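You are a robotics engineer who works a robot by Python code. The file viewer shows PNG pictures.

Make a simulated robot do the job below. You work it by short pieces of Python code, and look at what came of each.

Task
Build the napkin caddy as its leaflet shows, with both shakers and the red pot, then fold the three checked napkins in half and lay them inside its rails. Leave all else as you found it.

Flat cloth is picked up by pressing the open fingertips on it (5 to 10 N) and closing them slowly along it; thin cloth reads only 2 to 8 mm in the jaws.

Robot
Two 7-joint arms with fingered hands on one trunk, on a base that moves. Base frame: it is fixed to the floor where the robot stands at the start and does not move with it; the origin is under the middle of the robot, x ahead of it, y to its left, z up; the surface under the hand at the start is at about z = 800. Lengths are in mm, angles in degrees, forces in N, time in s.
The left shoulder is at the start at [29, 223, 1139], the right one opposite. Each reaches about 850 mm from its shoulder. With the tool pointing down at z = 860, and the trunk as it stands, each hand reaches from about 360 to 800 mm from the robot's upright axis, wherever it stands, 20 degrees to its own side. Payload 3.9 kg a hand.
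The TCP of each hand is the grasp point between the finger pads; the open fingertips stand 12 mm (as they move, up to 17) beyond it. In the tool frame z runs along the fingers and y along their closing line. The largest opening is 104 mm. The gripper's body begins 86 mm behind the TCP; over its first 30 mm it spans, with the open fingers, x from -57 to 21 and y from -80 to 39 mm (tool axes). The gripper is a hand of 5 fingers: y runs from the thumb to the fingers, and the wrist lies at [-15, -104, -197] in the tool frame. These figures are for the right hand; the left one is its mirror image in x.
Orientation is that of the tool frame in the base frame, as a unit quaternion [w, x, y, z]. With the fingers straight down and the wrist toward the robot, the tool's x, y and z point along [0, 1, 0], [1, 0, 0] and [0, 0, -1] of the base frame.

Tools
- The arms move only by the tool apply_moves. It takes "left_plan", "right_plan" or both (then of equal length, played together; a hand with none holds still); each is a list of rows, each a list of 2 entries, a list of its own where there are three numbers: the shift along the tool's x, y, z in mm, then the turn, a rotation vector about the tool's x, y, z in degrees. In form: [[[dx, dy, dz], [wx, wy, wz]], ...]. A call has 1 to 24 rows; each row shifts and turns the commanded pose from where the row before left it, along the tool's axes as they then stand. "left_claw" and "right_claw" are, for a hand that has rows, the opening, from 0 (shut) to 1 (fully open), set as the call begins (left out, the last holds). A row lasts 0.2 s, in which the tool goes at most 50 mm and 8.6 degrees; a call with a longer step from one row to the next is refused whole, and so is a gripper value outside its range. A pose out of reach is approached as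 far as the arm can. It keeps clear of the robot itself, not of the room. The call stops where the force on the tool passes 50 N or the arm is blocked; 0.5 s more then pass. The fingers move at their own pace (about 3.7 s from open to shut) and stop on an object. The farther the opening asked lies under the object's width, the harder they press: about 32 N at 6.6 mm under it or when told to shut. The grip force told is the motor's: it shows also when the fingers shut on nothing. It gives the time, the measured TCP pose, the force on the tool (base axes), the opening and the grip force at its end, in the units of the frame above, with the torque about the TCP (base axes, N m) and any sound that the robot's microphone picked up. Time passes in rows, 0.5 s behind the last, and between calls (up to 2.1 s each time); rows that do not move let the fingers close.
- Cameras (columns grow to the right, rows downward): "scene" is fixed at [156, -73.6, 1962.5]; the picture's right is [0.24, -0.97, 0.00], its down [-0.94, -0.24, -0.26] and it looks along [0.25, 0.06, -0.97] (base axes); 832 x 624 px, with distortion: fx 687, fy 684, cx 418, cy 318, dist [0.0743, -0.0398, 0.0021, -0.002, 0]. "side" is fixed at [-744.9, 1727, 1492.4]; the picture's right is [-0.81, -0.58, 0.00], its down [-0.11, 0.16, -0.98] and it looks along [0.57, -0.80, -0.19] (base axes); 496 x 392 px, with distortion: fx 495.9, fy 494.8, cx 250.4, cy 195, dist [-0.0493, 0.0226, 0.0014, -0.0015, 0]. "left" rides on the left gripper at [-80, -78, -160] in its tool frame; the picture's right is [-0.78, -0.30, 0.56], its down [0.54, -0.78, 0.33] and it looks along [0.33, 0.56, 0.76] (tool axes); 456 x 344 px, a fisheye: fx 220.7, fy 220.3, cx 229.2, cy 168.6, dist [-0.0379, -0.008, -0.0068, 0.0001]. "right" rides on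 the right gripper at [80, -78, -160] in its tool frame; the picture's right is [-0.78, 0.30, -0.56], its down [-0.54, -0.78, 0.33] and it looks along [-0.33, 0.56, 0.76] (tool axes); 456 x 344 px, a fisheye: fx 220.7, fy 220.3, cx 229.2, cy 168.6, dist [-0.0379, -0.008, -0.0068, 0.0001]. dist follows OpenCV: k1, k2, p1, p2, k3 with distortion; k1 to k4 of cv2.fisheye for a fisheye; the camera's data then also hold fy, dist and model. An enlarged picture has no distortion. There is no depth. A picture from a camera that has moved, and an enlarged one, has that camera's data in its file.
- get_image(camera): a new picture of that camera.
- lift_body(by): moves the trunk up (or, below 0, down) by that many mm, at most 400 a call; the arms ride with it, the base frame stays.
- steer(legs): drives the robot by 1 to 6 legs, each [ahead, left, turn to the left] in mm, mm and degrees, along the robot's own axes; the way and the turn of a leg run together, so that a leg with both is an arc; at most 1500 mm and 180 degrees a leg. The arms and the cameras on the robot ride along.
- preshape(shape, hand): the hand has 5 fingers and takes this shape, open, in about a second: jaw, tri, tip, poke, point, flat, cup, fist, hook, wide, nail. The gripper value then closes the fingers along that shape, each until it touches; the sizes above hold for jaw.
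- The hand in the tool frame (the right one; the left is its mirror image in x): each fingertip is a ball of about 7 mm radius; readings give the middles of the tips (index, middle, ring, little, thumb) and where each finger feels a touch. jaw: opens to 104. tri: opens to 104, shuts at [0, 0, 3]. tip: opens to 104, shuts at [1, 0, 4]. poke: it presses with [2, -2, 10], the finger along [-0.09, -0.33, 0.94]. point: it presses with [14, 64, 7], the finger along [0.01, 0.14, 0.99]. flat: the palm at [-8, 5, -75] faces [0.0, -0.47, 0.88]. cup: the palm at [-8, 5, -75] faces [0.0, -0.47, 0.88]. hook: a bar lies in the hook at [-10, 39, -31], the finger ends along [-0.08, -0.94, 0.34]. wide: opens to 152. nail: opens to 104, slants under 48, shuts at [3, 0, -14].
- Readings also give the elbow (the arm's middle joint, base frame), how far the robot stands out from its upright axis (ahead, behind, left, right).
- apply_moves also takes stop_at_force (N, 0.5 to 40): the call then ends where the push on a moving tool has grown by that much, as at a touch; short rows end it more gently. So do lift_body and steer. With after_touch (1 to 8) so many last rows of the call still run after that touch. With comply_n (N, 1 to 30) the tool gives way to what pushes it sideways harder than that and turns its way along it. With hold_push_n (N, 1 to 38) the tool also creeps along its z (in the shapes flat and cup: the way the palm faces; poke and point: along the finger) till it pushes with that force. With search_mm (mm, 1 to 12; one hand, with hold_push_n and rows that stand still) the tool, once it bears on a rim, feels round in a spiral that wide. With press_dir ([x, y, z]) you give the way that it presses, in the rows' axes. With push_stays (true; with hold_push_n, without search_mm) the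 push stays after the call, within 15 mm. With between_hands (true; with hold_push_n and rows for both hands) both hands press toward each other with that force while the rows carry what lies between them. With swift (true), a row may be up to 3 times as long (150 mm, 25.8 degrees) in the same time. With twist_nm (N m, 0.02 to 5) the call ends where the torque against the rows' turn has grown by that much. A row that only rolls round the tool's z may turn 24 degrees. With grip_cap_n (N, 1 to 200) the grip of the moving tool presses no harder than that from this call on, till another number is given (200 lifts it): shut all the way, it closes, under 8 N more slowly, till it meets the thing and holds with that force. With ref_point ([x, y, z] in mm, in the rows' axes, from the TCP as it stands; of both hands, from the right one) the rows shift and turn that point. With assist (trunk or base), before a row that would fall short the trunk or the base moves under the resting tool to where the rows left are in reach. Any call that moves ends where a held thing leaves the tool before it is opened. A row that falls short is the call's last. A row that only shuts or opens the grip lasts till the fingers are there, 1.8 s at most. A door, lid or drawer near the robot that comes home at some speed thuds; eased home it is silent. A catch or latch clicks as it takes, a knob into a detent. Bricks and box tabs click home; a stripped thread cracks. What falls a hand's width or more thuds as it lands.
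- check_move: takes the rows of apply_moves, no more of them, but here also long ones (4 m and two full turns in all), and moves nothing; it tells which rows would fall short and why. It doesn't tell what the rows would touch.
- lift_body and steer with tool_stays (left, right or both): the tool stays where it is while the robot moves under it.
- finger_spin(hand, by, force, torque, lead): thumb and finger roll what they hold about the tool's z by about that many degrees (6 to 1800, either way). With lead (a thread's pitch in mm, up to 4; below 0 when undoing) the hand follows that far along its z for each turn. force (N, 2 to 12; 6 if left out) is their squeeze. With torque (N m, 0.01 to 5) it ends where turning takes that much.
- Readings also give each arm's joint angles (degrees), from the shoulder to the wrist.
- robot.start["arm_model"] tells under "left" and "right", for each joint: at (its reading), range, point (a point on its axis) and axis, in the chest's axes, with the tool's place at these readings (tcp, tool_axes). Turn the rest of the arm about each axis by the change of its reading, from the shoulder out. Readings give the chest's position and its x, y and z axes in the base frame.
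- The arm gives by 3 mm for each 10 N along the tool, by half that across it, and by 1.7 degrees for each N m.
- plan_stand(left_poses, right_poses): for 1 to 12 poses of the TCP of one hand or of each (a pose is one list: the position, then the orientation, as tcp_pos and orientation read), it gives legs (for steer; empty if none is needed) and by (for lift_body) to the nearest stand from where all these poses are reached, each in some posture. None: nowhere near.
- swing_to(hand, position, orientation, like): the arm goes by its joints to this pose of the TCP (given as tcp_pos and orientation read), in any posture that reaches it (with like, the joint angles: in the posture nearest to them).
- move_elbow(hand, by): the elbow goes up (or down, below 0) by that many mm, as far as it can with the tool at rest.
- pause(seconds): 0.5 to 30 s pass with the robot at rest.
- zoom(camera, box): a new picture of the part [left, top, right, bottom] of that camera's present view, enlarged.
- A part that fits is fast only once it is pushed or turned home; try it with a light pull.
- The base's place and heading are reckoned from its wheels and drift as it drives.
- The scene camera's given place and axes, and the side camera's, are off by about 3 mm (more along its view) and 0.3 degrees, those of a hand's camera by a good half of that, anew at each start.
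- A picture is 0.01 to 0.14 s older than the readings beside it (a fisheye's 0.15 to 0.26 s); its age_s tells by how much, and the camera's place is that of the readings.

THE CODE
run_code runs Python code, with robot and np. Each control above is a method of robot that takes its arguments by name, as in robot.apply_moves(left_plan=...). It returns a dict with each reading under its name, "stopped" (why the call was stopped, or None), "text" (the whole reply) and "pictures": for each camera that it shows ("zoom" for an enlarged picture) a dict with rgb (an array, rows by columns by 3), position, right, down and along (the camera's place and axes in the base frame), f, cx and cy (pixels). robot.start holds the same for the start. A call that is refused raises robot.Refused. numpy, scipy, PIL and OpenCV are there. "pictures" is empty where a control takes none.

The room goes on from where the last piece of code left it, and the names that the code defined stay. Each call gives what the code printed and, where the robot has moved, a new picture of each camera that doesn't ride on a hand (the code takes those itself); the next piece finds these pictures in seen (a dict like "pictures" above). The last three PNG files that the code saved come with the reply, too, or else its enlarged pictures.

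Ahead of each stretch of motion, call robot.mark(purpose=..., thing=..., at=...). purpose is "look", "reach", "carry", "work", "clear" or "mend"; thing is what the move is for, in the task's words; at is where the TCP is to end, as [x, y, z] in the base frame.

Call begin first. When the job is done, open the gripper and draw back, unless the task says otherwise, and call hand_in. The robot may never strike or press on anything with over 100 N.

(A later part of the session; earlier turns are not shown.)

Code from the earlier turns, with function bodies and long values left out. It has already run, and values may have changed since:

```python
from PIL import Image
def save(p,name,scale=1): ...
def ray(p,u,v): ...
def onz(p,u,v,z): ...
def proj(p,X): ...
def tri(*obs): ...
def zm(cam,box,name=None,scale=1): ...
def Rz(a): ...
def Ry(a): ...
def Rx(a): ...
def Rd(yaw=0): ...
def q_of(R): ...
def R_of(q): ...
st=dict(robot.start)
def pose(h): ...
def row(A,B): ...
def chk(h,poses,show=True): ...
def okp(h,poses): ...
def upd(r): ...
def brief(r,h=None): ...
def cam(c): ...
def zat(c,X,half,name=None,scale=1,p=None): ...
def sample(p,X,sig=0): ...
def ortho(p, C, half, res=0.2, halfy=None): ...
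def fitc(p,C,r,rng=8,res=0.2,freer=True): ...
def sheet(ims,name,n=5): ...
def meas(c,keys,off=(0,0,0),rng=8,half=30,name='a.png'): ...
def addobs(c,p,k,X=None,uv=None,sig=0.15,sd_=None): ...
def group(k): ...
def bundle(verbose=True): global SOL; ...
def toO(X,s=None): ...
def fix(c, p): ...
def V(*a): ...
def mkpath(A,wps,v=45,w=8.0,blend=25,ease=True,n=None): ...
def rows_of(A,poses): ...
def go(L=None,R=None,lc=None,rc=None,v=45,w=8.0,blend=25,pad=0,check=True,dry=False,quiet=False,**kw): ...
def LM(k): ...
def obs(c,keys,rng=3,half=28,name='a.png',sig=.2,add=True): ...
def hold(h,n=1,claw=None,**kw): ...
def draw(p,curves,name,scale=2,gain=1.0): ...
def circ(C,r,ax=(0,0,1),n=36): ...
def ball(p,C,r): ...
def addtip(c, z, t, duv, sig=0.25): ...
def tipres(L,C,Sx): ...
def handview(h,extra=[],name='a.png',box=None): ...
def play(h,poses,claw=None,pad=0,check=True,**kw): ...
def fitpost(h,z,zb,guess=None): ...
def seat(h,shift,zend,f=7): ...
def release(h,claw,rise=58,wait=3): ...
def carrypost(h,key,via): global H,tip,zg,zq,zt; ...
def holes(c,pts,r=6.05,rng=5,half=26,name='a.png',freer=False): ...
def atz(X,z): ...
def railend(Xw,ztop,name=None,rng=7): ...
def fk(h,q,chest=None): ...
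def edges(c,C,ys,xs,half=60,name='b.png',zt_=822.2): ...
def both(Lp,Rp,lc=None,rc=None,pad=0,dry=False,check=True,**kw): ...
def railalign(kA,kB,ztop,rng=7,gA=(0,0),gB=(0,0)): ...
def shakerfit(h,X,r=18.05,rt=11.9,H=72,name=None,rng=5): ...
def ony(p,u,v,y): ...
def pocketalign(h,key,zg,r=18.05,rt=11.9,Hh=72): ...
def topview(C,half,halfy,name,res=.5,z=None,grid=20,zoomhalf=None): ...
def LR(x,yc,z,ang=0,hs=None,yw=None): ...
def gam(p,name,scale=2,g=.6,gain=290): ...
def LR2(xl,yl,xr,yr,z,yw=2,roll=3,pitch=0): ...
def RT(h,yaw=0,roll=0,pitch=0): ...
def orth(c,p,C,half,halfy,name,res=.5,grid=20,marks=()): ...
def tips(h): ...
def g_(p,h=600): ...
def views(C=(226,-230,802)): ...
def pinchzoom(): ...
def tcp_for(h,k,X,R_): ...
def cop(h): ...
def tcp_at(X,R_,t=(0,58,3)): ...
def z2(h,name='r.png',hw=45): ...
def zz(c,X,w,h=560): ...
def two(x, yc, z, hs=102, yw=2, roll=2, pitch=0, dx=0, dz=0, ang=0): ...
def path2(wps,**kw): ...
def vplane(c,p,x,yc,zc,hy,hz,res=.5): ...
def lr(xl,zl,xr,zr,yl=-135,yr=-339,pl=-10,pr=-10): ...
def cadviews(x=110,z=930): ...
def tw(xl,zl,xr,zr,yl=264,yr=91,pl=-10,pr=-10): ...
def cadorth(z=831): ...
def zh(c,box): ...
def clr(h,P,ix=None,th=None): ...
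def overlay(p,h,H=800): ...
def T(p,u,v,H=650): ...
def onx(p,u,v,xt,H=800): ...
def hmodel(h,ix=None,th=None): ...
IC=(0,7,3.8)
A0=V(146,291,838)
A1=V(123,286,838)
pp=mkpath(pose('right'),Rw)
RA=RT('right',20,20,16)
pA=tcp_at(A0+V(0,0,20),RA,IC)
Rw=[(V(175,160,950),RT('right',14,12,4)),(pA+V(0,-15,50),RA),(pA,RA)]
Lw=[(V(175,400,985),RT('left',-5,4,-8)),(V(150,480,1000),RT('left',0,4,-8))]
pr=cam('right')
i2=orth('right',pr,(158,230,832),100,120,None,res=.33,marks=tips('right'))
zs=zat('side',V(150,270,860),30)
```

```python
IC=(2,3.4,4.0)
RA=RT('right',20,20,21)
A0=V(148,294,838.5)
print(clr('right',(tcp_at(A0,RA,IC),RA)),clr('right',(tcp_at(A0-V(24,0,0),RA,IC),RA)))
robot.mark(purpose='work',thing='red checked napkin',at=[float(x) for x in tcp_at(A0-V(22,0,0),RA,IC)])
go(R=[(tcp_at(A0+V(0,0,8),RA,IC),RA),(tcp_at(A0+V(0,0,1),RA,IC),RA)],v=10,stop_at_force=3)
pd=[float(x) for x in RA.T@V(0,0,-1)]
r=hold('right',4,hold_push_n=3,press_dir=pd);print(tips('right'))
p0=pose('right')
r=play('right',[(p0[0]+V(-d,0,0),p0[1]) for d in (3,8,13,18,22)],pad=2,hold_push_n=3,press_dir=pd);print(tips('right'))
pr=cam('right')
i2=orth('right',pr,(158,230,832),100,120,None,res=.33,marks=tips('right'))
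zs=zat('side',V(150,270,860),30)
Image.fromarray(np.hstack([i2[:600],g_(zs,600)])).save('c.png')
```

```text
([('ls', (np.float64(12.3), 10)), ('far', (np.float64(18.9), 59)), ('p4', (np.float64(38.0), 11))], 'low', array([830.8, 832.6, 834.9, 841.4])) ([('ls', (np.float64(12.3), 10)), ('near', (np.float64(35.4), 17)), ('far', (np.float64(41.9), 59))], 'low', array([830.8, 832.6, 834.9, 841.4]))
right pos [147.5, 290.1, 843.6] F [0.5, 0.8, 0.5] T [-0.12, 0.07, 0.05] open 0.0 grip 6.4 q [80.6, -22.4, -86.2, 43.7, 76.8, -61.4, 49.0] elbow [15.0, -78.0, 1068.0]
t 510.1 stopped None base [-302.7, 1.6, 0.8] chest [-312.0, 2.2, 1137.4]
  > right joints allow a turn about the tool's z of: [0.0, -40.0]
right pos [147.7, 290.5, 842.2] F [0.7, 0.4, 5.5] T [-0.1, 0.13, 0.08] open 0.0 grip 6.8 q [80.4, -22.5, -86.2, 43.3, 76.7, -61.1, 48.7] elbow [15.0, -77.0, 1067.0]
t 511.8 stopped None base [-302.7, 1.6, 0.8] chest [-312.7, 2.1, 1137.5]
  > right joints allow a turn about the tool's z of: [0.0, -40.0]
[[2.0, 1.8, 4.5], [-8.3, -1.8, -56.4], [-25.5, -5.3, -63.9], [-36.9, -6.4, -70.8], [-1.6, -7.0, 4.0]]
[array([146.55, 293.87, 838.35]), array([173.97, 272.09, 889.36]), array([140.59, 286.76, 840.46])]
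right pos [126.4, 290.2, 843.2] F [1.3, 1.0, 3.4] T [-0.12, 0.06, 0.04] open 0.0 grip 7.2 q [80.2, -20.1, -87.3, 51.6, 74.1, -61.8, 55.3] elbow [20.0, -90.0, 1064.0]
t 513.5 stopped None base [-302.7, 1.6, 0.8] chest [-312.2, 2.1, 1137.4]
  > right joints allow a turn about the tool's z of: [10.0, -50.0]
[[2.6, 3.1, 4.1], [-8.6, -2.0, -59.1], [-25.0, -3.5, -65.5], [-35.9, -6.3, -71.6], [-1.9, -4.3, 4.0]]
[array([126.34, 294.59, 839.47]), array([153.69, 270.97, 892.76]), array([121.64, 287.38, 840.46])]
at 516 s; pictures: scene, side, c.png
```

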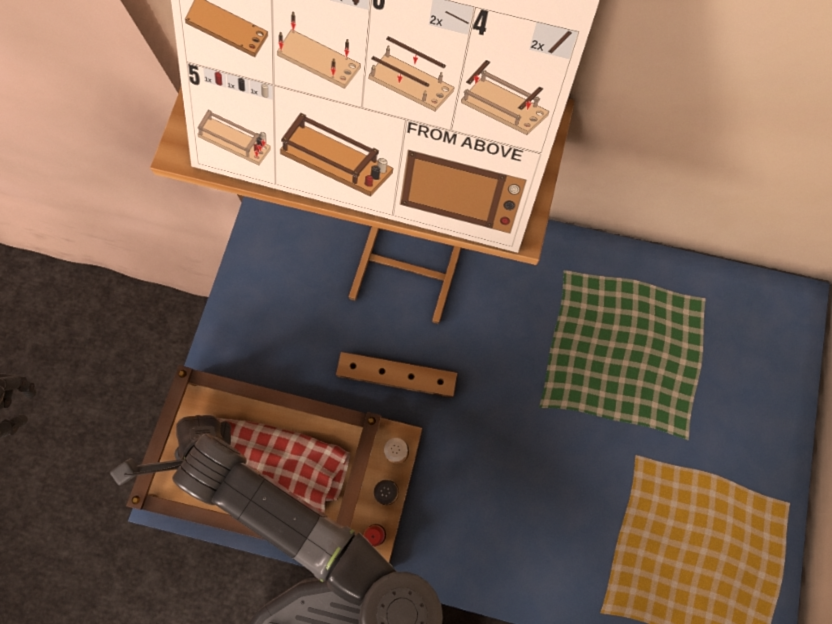

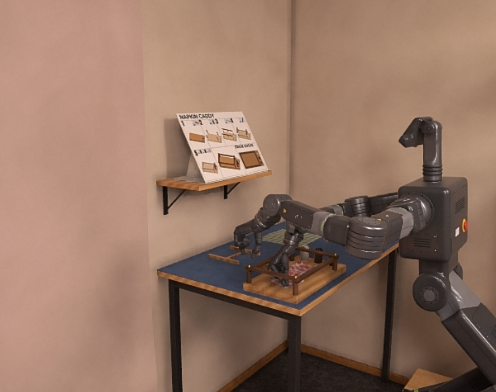

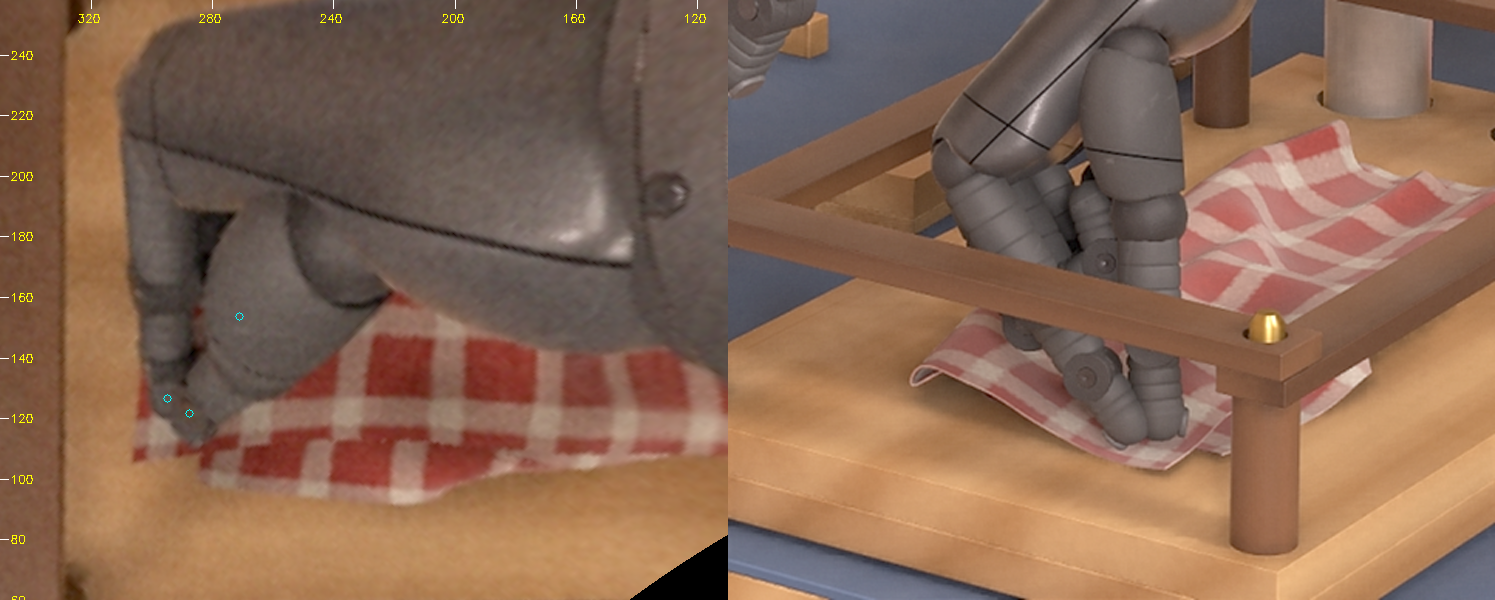

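```python
p0=pose('right')
RD=RT('right',4,-8,-14)
robot.mark(purpose='reach',thing='red checked napkin',at=[195,88,848])
Rw=[(p0[0]+V(3,-6,40),p0[1]),(V(165,200,915),RT('right',12,8,4)),(V(192,90,905),RD)]
print([clr('right',q)[0][0] for q in mkpath(pose('right'),Rw,30)])
r=go(R=Rw,rc=.26,v=30,pad=3)
pr=cam('right')
i2=orth('right',pr,(158,178,833),100,160,None,res=.33,marks=tips('right'))
Image.fromarray(i2).save('c.png')
zs=zat('side',V(165,200,850),36)
Image.fromarray(np.hstack([g_(pr,600),g_(zs,600)])).save('r.png')
```

```text
[('ls', (np.float64(13.4), 7)), ('ls', (np.float64(23.4), 6)), ('ls', (np.float64(45.9), 3)), ('far', (np.float64(60.9), 31)), ('far', (np.float64(62.9), 31)), ('far', (np.float64(61.9), 3)), ('far', (np.float64(56.5), 3)), ('far', (np.float64(51.1), 3)), ('far', (np.float64(45.9), 3)), ('far', (np.float64(43.2), 2))]
right pos [191.8, 89.8, 903.7] F [-0.2, -0.2, -0.4] T [0.04, -0.08, 0.02] open 27.3 grip 0.0 q [91.4, 2.4, -98.7, 97.9, 35.7, -91.9, 92.1] elbow [57.0, -214.0, 1117.0]
t 519.9 stopped None base [-302.7, 1.6, 0.8] chest [-312.0, 1.5, 1137.2]
  > right joints allow a turn about the tool's z of: [80.0, -180.0]
at 520 s; pictures: scene, side, c.png, r.png
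```

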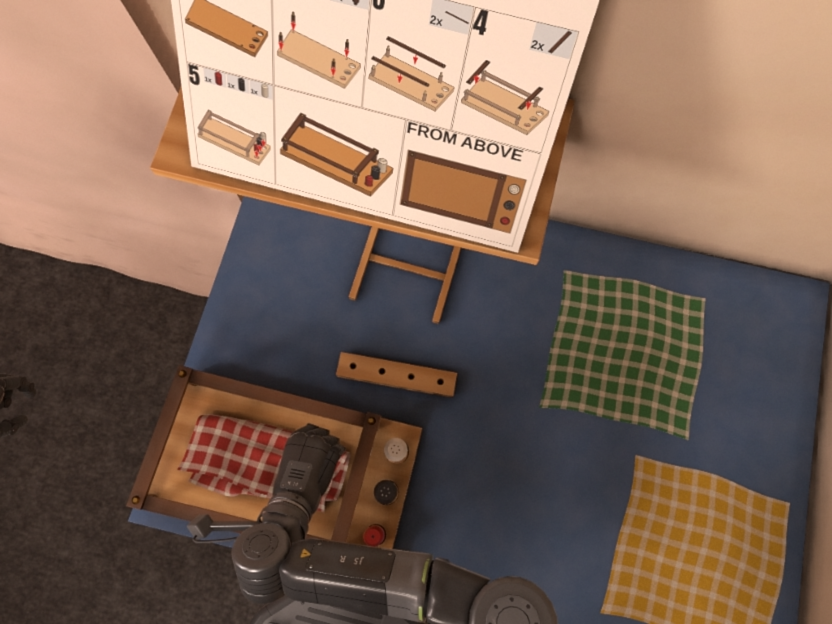

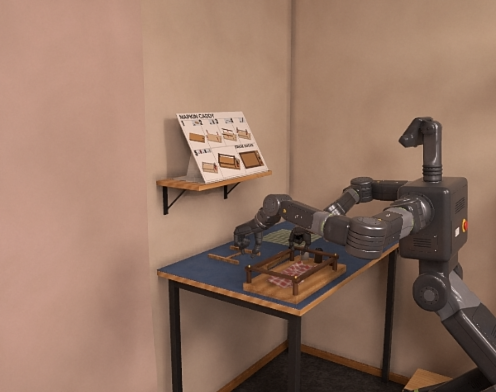

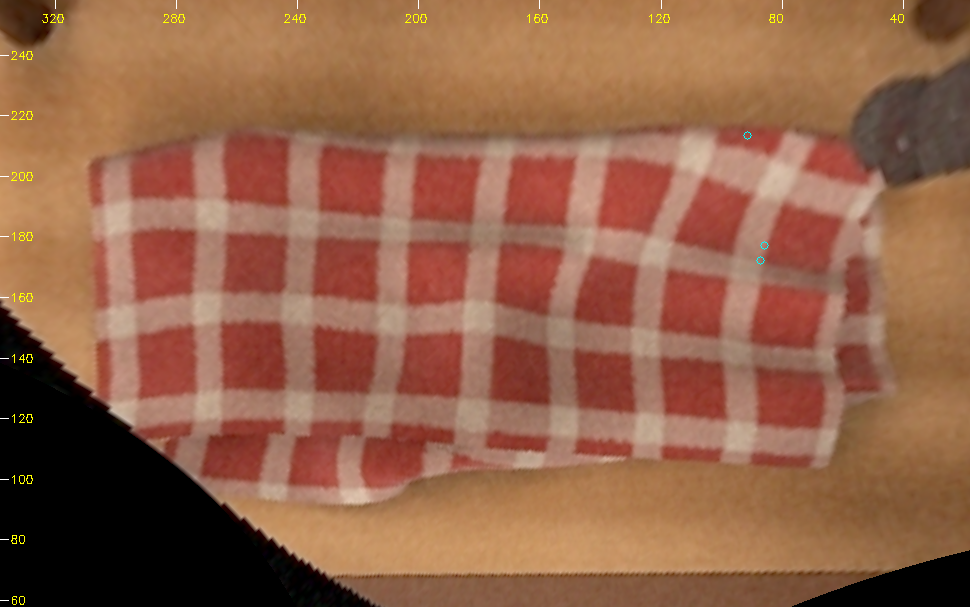

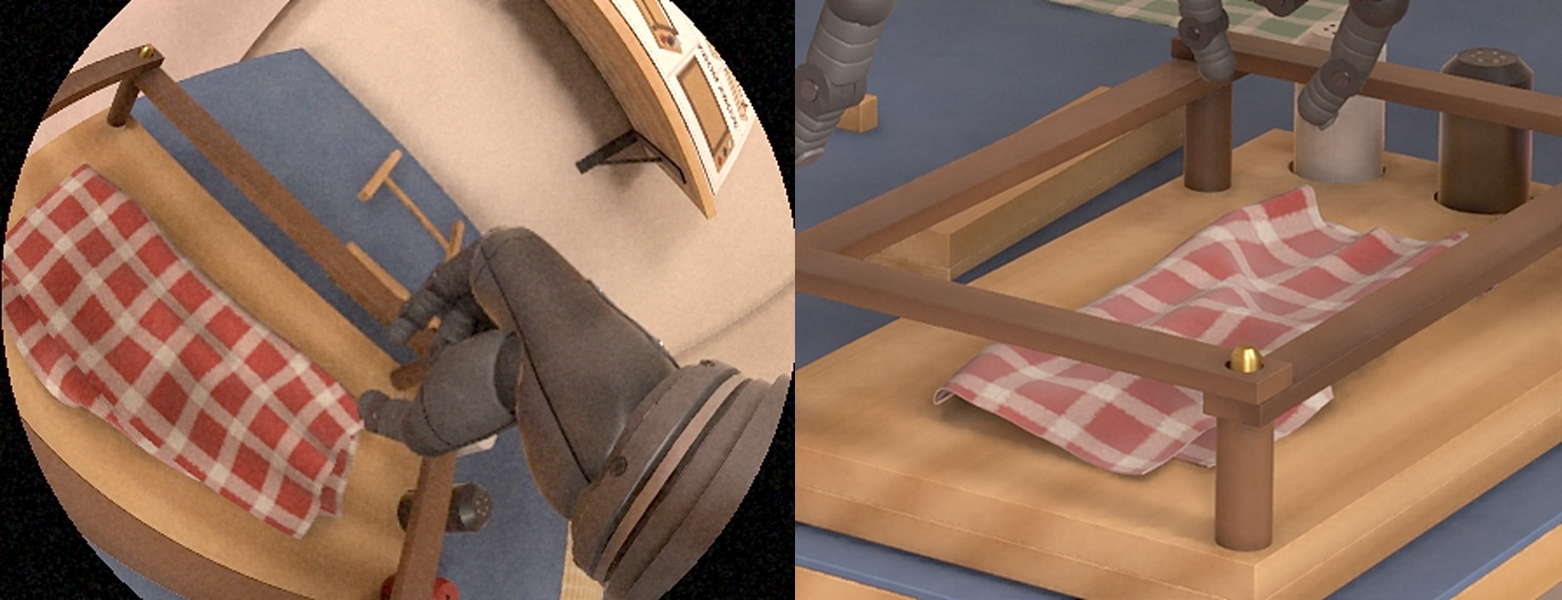

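```python
a=fix('side',zat('side',V(190,90,845),16)); b=fix('right',zm('right',[150,180,230,260])); 
Image.fromarray(np.hstack([g_(a,700),g_(b,700)])).save('l.png');print(g_(a,700).shape)
```

```text
(700, 894, 3)
at 520 s; pictures: l.png
```

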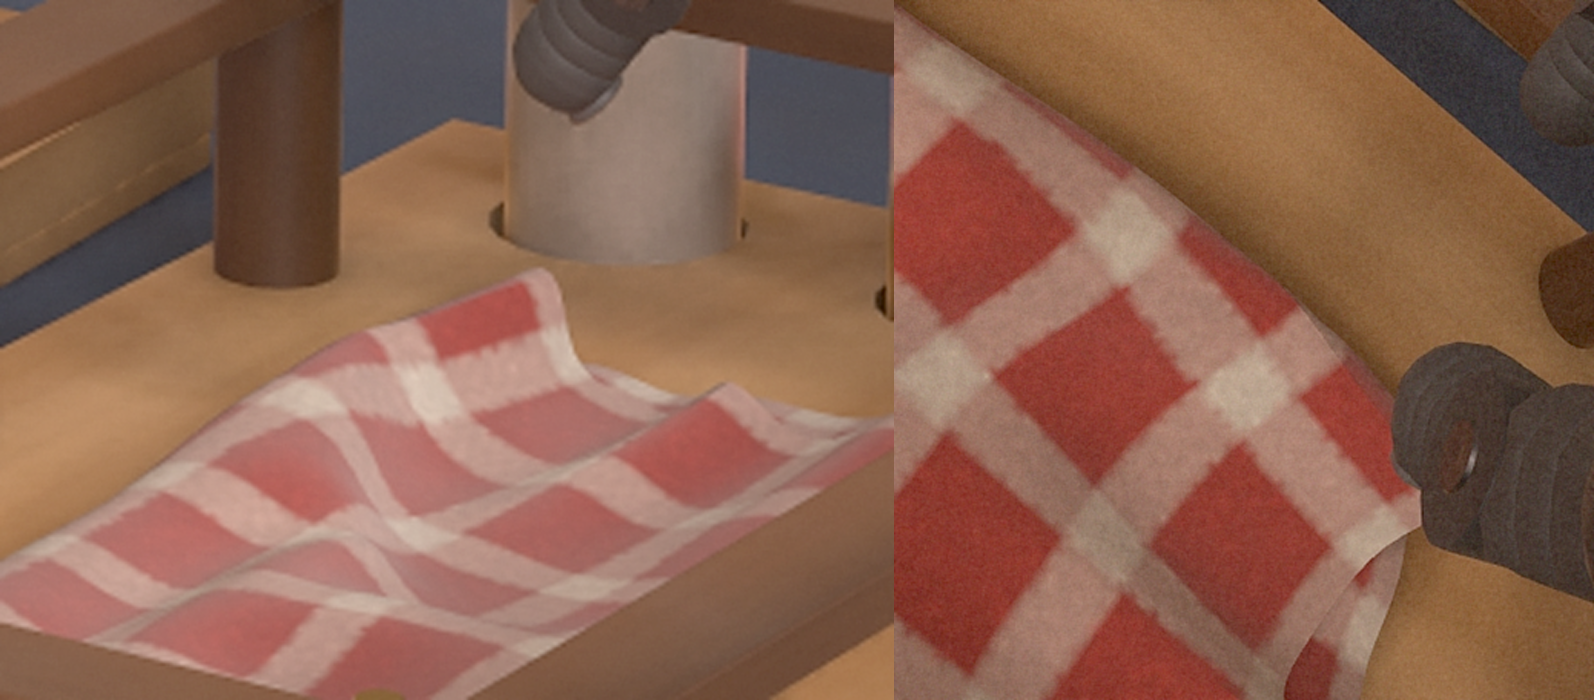

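```python
for nm,(u1,v1),(u2,v2) in [('c4 2nd',(430,392),(1252,388)),('c4 3rd',(305,398),(1130,236)),('crest 2nd',(392,325),(1320,330)),('c3 2nd',(595,468),(1105,533)),('c4 edge',(558,350),(1372,535)),('c4 4th',(165,475),(945,75)),('c3 3rd',(385,527),(945,382))]:
    print(nm,tri(T(a,u1,v1,700),T(b,u2-894,v2,700)))
```

```text
c4 2nd (array([195.3,  84.2, 840.7]), [1.2, 1.2])
c4 3rd (array([199.1, 112.6, 846.9]), [1.5, 1.5])
crest 2nd (array([203.5,  81.7, 848.6]), [0.9, 0.9])
c3 2nd (array([165.1,  94.2, 839.3]), [1.2, 1.2])
c4 edge (array([188.2,  58.2, 841. ]), [1.9, 1.9])
c4 4th (array([203.8, 143.6, 843.5]), [1.2, 1.2])
c3 3rd (array([178. , 121.2, 833.7]), [4.0, 4.0])
at 520 s; pictures: none, as the robot has not moved
```

```python
RD=RT('right',4,-12,-9);RD2=RT('right',4,-12,-20)
D0=V(197,87,849);D1=V(215,82,882)
print(clr('right',(D0,RD),20.5,-20.7));print(clr('right',(D0,RD),17,-17));print(clr('right',(D0,RD),7,-8))
for t in np.linspace(0,1,5):
    R_=RT('right',4,-12,-9-11*t);print(clr('right',(D0+(D1-D0)*t,R_),7,-8)[0])
print(clr('right',(D1,RD2),15,-15))
print(robot.check_move(right_plan=rows_of(pose('right'),mkpath(pose('right'),[(D0,RD),(D1,RD2)])))['text'][:100])
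```

```text
([('far', (np.float64(10.5), 6)), ('rs', (np.float64(13.8), 55)), ('p2', (np.float64(36.1), 55))], 'low', array([835.4, 841.3, 846.2, 853.5]))
([('far', (np.float64(11.5), 7)), ('rs', (np.float64(13.8), 55)), ('p2', (np.float64(36.1), 55))], 'low', array([836. , 840.7, 845.5, 853.5]))
([('rs', (np.float64(13.8), 55)), ('far', (np.float64(14.6), 7)), ('p2', (np.float64(36.1), 55))], 'low', array([837.4, 839.2, 843.6, 852.5]))
[('rs', (np.float64(13.8), 55)), ('far', (np.float64(14.6), 7)), ('p2', (np.float64(36.1), 55))]
[('far', (np.float64(14.0), 6)), ('rs', (np.float64(18.8), 55)), ('p2', (np.float64(35.8), 55))]
[('far', (np.float64(12.6), 5)), ('rs', (np.float64(25.2), 39)), ('p2', (np.float64(35.4), 43))]
[('far', (np.float64(10.5), 3)), ('rs', (np.float64(28.5), 39)), ('p2', (np.float64(36.6), 43))]
[('far', (np.float64(11.2), 2)), ('rs', (np.float64(32.9), 39)), ('p2', (np.float64(39.6), 43))]
([('far', (np.float64(6.7), 1)), ('rs', (np.float64(32.9), 39)), ('p2', (np.float64(39.6), 43))], 'low', array([866.7, 871.6, 876.4, 881.4]))
every row is in reach
right fingertips at the last pose, as now bent (base frame): [[236.0, 85.0, 88
at 520 s; pictures: scene, side
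```

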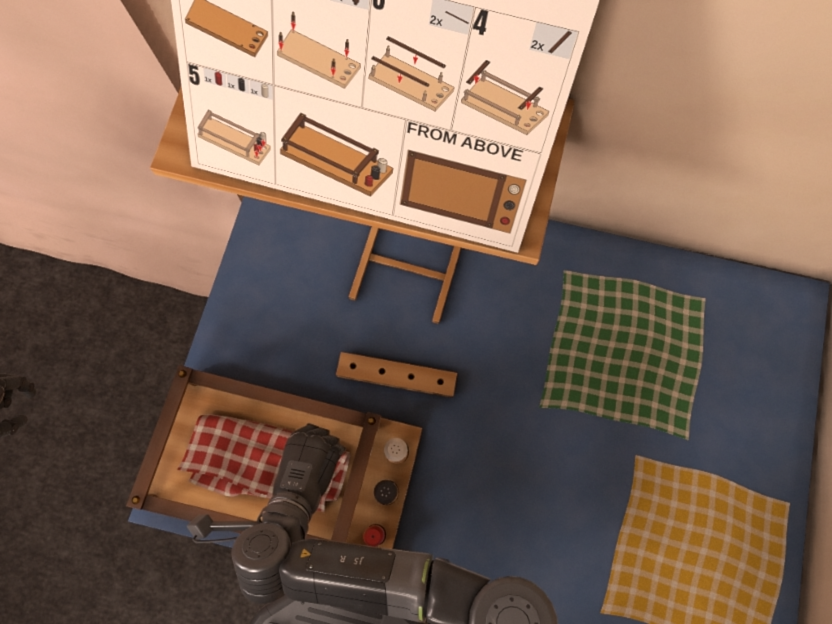

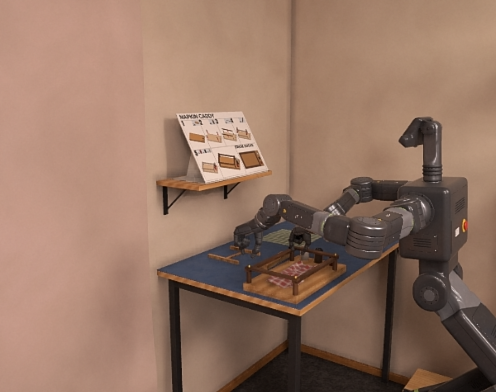

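```python
RD=RT('right',4,-12,-6);D0=V(197,87,848)
print(clr('right',(D0,RD),17,-17))
go(R=[(D0+V(0,0,22),RD),(D0,RD)],rc=.19,v=16,stop_at_force=4)
r=hold('right',5,claw=0,grip_cap_n=7);print(tips('right'))
a=fix('side',zat('side',V(190,90,850),18)); b=fix('right',zm('right',[170,170,280,280])); 
Image.fromarray(np.hstack([g_(a,650),g_(b,650)])).save('l.png')
```

```text
([('far', (np.float64(9.0), 7)), ('rs', (np.float64(12.9), 55)), ('p2', (np.float64(33.8), 55))], 'low', array([835.8, 838.8, 843.5, 852.8]))
right pos [197.3, 86.8, 847.3] F [0.1, -0.3, -0.4] T [0.05, -0.02, 0.04] open 20.9 grip 0.1 q [87.3, -0.4, -100.9, 88.3, 39.6, -88.3, 87.0] elbow [54.0, -198.0, 1092.0]
t 522.6 stopped None base [-302.7, 1.6, 0.8] chest [-311.9, 1.5, 1136.9]
  > right joints allow a turn about the tool's z of: [60.0, -140.0]
right pos [197.2, 86.7, 847.3] F [0.2, -0.2, -0.3] T [0.05, -0.02, 0.04] open 0.0 grip 7.2 q [87.3, -0.4, -100.9, 88.4, 39.6, -88.3, 87.0] elbow [54.0, -198.0, 1092.0]
t 525.6 stopped None base [-302.7, 1.6, 0.8] chest [-311.9, 1.5, 1136.9]
  > right joints allow a turn about the tool's z of: [60.0, -140.0]
[[2.4, 3.2, 4.9], [-8.0, -2.3, -58.8], [-26.1, -4.4, -65.2], [-37.1, -5.7, -70.2], [-0.8, -10.7, 4.6]]
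[array([200.8 ,  88.38, 842.38]), array([188.31,  90.2 , 905.91]), array([187.23,  84.01, 841.86])]
at 527 s; pictures: scene, side, l.png
```

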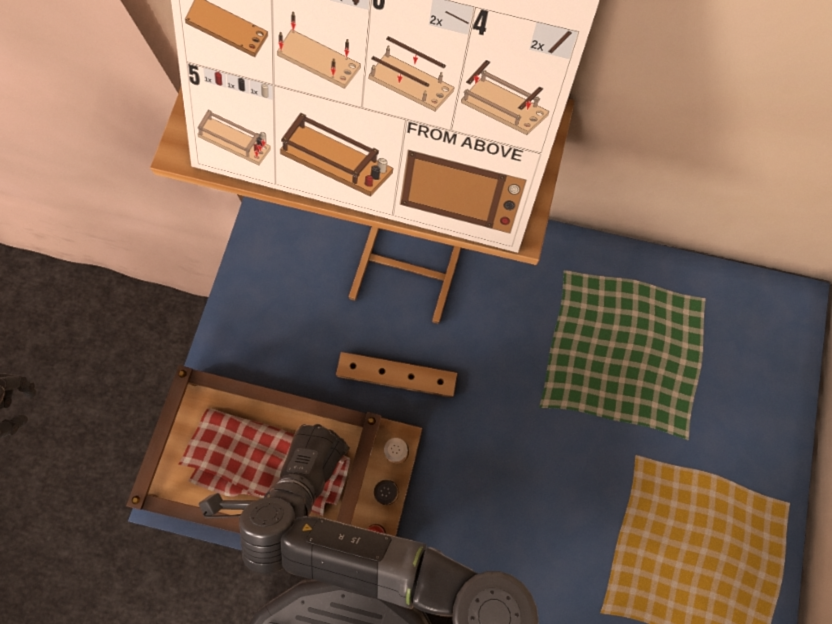

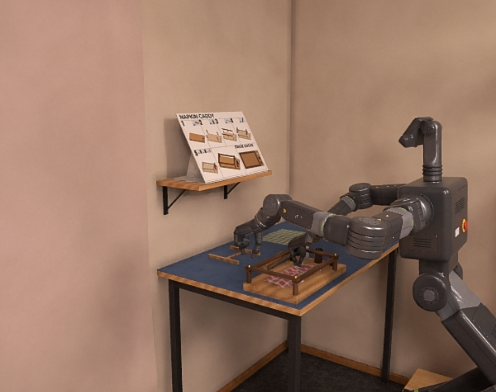

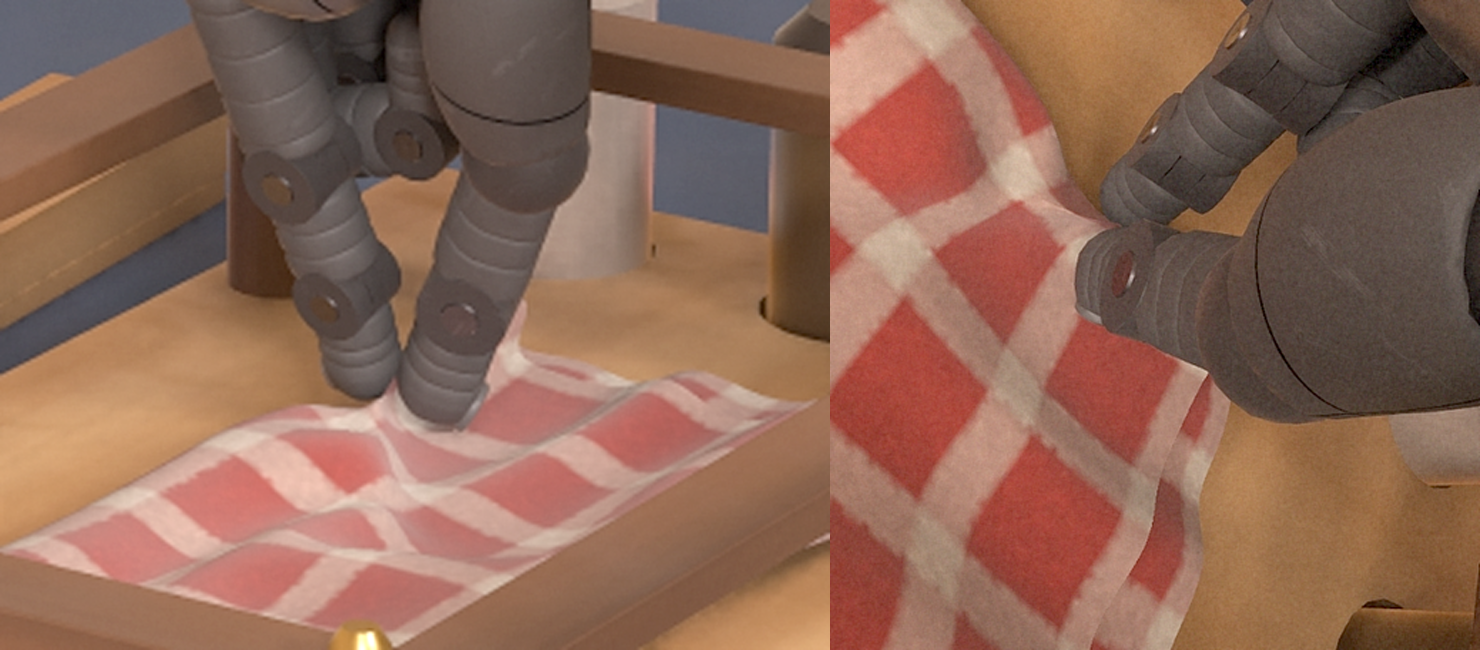

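```python
robot.mark(purpose='work',thing='red checked napkin',at=[216,82,882])
go(R=[(V(216,83,882),RD2)],v=10,pad=3,stop_at_force=6)
print(tips('right'),clr('right',pose('right')))
pr=cam('right')
i2=orth('right',pr,(158,178,833),100,160,None,res=.33,marks=tips('right'))
Image.fromarray(i2).save('c.png')
zs=zat('side',V(165,200,850),36); z3=zat('scene',V(158,178,850),110)
Image.fromarray(np.hstack([g_(z3,600),g_(zs,600)])).save('r.png')
```

```text
right pos [215.8, 84.1, 882.1] F [-0.6, -0.6, -0.7] T [0.09, -0.13, 0.08] open 0.0 grip 7.1 q [90.8, 0.9, -104.8, 94.6, 28.9, -89.9, 93.0] elbow [57.0, -206.0, 1110.0]
t 530.7 stopped None base [-302.7, 1.6, 0.8] chest [-311.8, 1.4, 1136.5]
  > right joints allow a turn about the tool's z of: [70.0, -170.0]
[array([220.35,  86.01, 878.15]), array([193.5 ,  86.25, 937.1 ]), array([207.2 ,  80.79, 875.09])] ([('far', (np.float64(12.1), 3)), ('rs', (np.float64(34.5), 39)), ('p2', (np.float64(40.7), 43))], 'low', array([868.3, 872.4, 877.4, 882. ]))
at 532 s; pictures: scene, side, c.png, r.png
```

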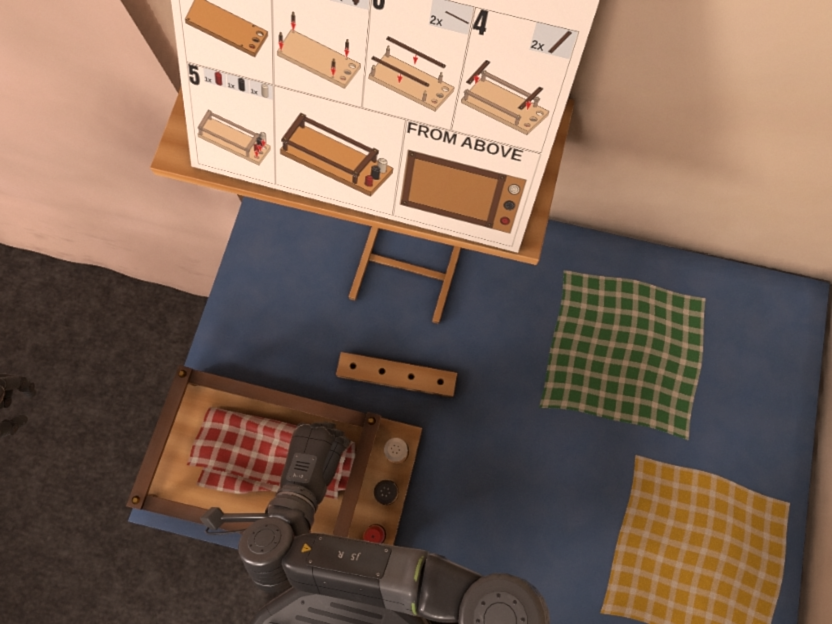

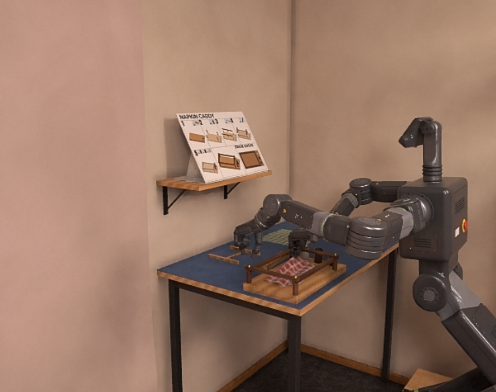

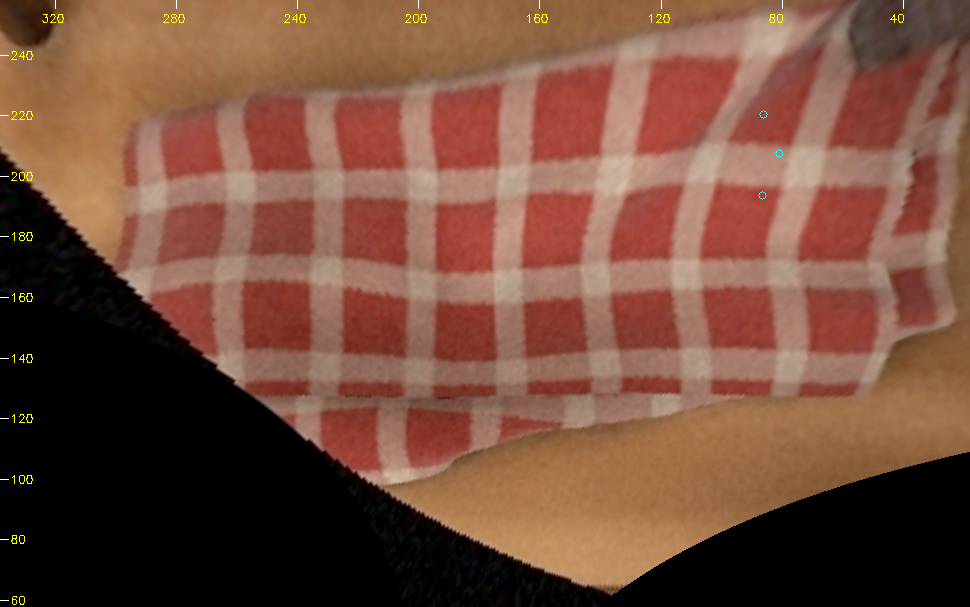

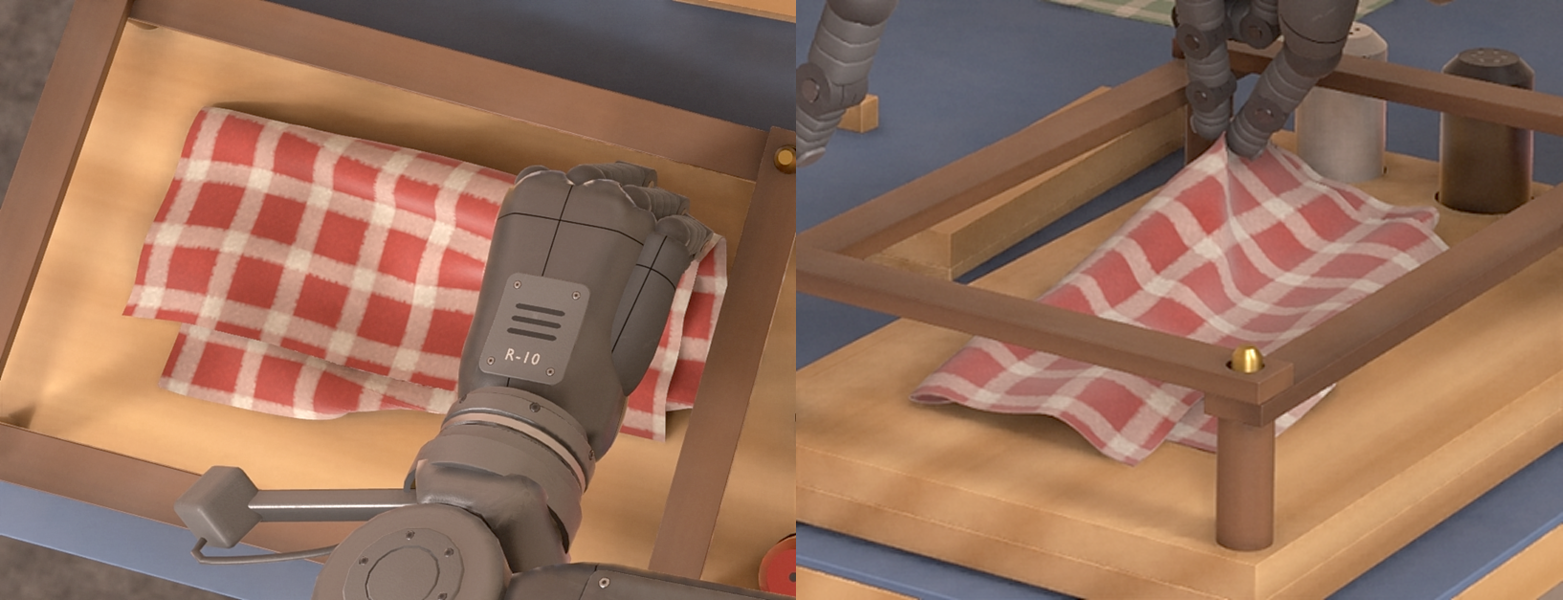

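```python
b=fix('right',zm('right',[150,190,280,320])); c=fix('scene',zat('scene',V(190,55,860),30)); a=fix('side',zat('side',V(190,70,855),17))
Image.fromarray(np.hstack([g_(b,750),g_(c,750)])).save('l.png');Image.fromarray(g_(a,750)).save('r.png')
```

```text
at 532 s; pictures: l.png, r.png
```

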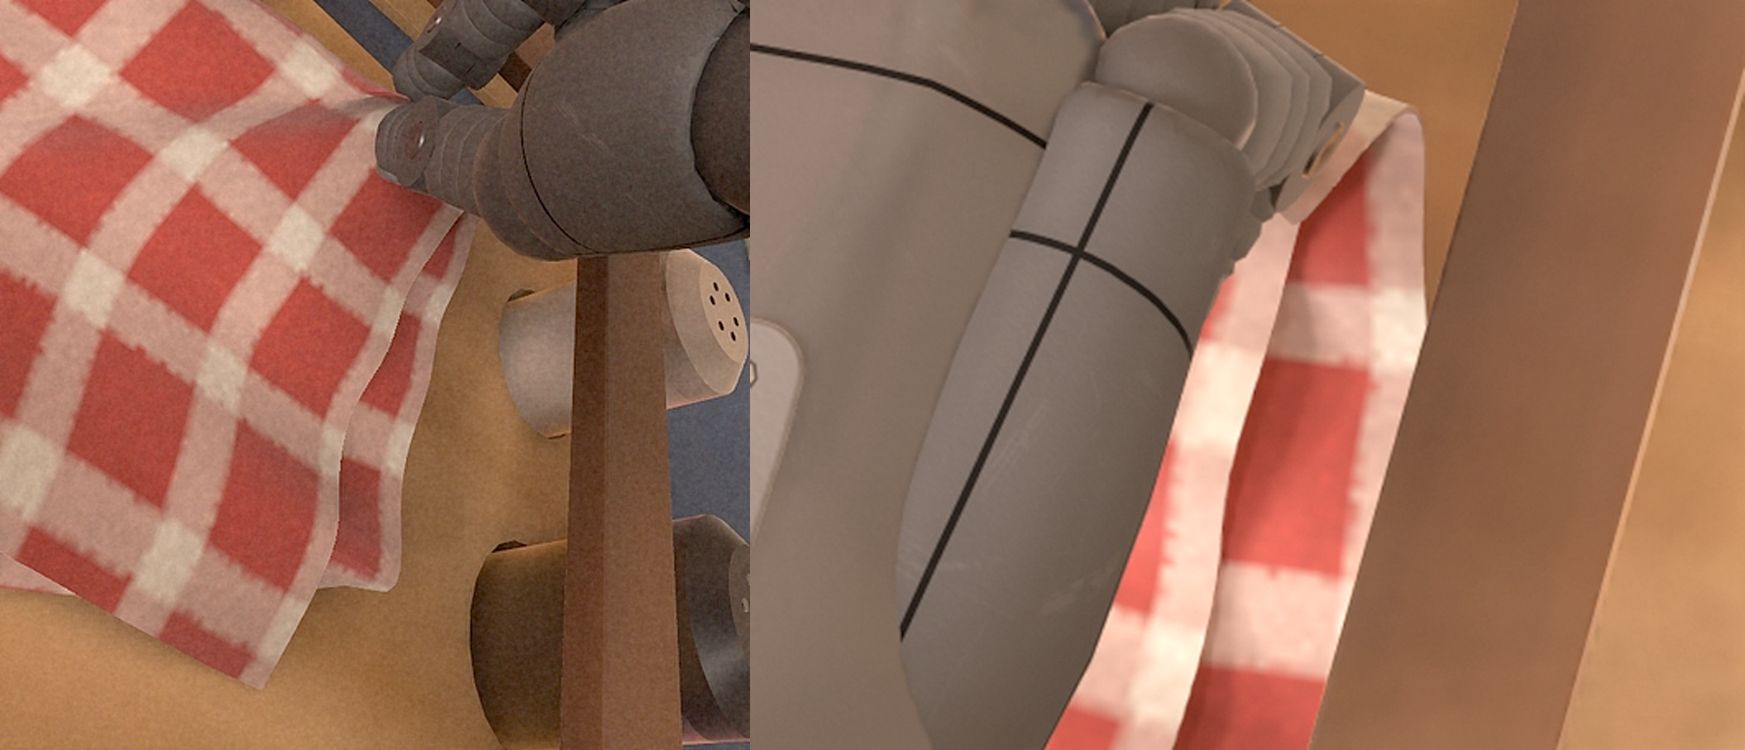

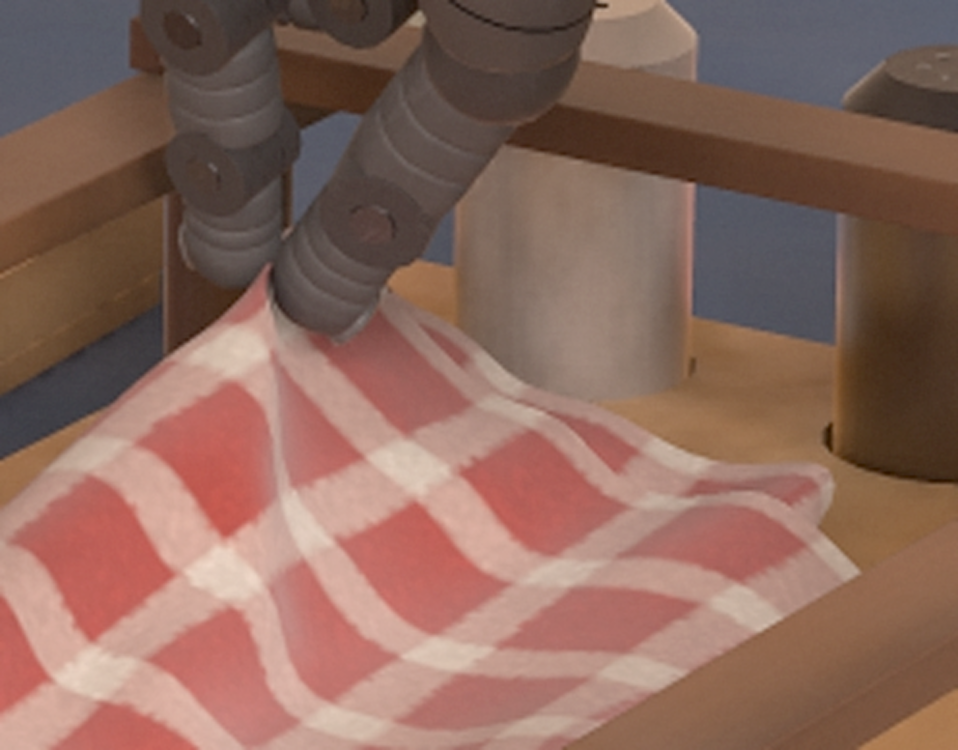

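```python
def camd(Lp,Rp): return round(float(np.linalg.norm((Lp[0]+Lp[1]@V(-80,-78,-160))-(Rp[0]+Rp[1]@V(80,-78,-160)))),0)
Lw=[(V(165,380,965),RT('left',-5,4,-8)),(V(185,285,915),RT('left',-7,4,-8))]
Rw=[(V(200,84,912),RT('right',6,-3,-14)),(V(172,86,940),RT('right',7,4,-10))]
A=mkpath(pose('left'),Lw,n=10);B=mkpath(pose('right'),Rw,n=10)
print([camd(a,b) for a,b in zip(A,B)],[clr('left',a)[0][0][1][0] for a in A])
robot.mark(purpose='mend',thing='red checked napkin',at=[172,86,940])
r=go(L=Lw,R=Rw,lc=.25,v=25,pad=3)
P=cadviews();cadorth()
```

```text
[273.0, 248.0, 224.0, 200.0, 177.0, 153.0, 130.0, 110.0, 95.0, 90.0] [np.float64(153.8), np.float64(131.7), np.float64(110.1), np.float64(89.5), np.float64(69.9), np.float64(51.9), np.float64(38.3), np.float64(27.3), np.float64(24.6), np.float64(29.3)]
left pos [184.4, 284.8, 915.5] F [0.5, -0.3, 0.2] T [0.04, 0.1, 0.02] open 24.9 grip 0.0 q [69.7, 72.2, -69.8, 120.1, 52.4, -55.1, 49.5] elbow [-169.0, 529.0, 1094.0]
right pos [172.5, 85.4, 940.3] F [-0.2, -0.2, -0.2] T [0.06, -0.04, 0.01] open 0.0 grip 6.9 q [92.4, 10.9, -91.9, 107.0, 40.8, -86.0, 93.8] elbow [55.0, -263.0, 1126.0]
t 534.8 stopped None base [-302.7, 1.6, 0.8] chest [-311.7, 0.5, 1138.0]
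  > left joints allow a turn about the tool's z of: [200.0, -130.0]
  > right joints allow a turn about the tool's z of: [100.0, -230.0]
at 540 s; pictures: scene, side, l.png, r.png, c.png
```

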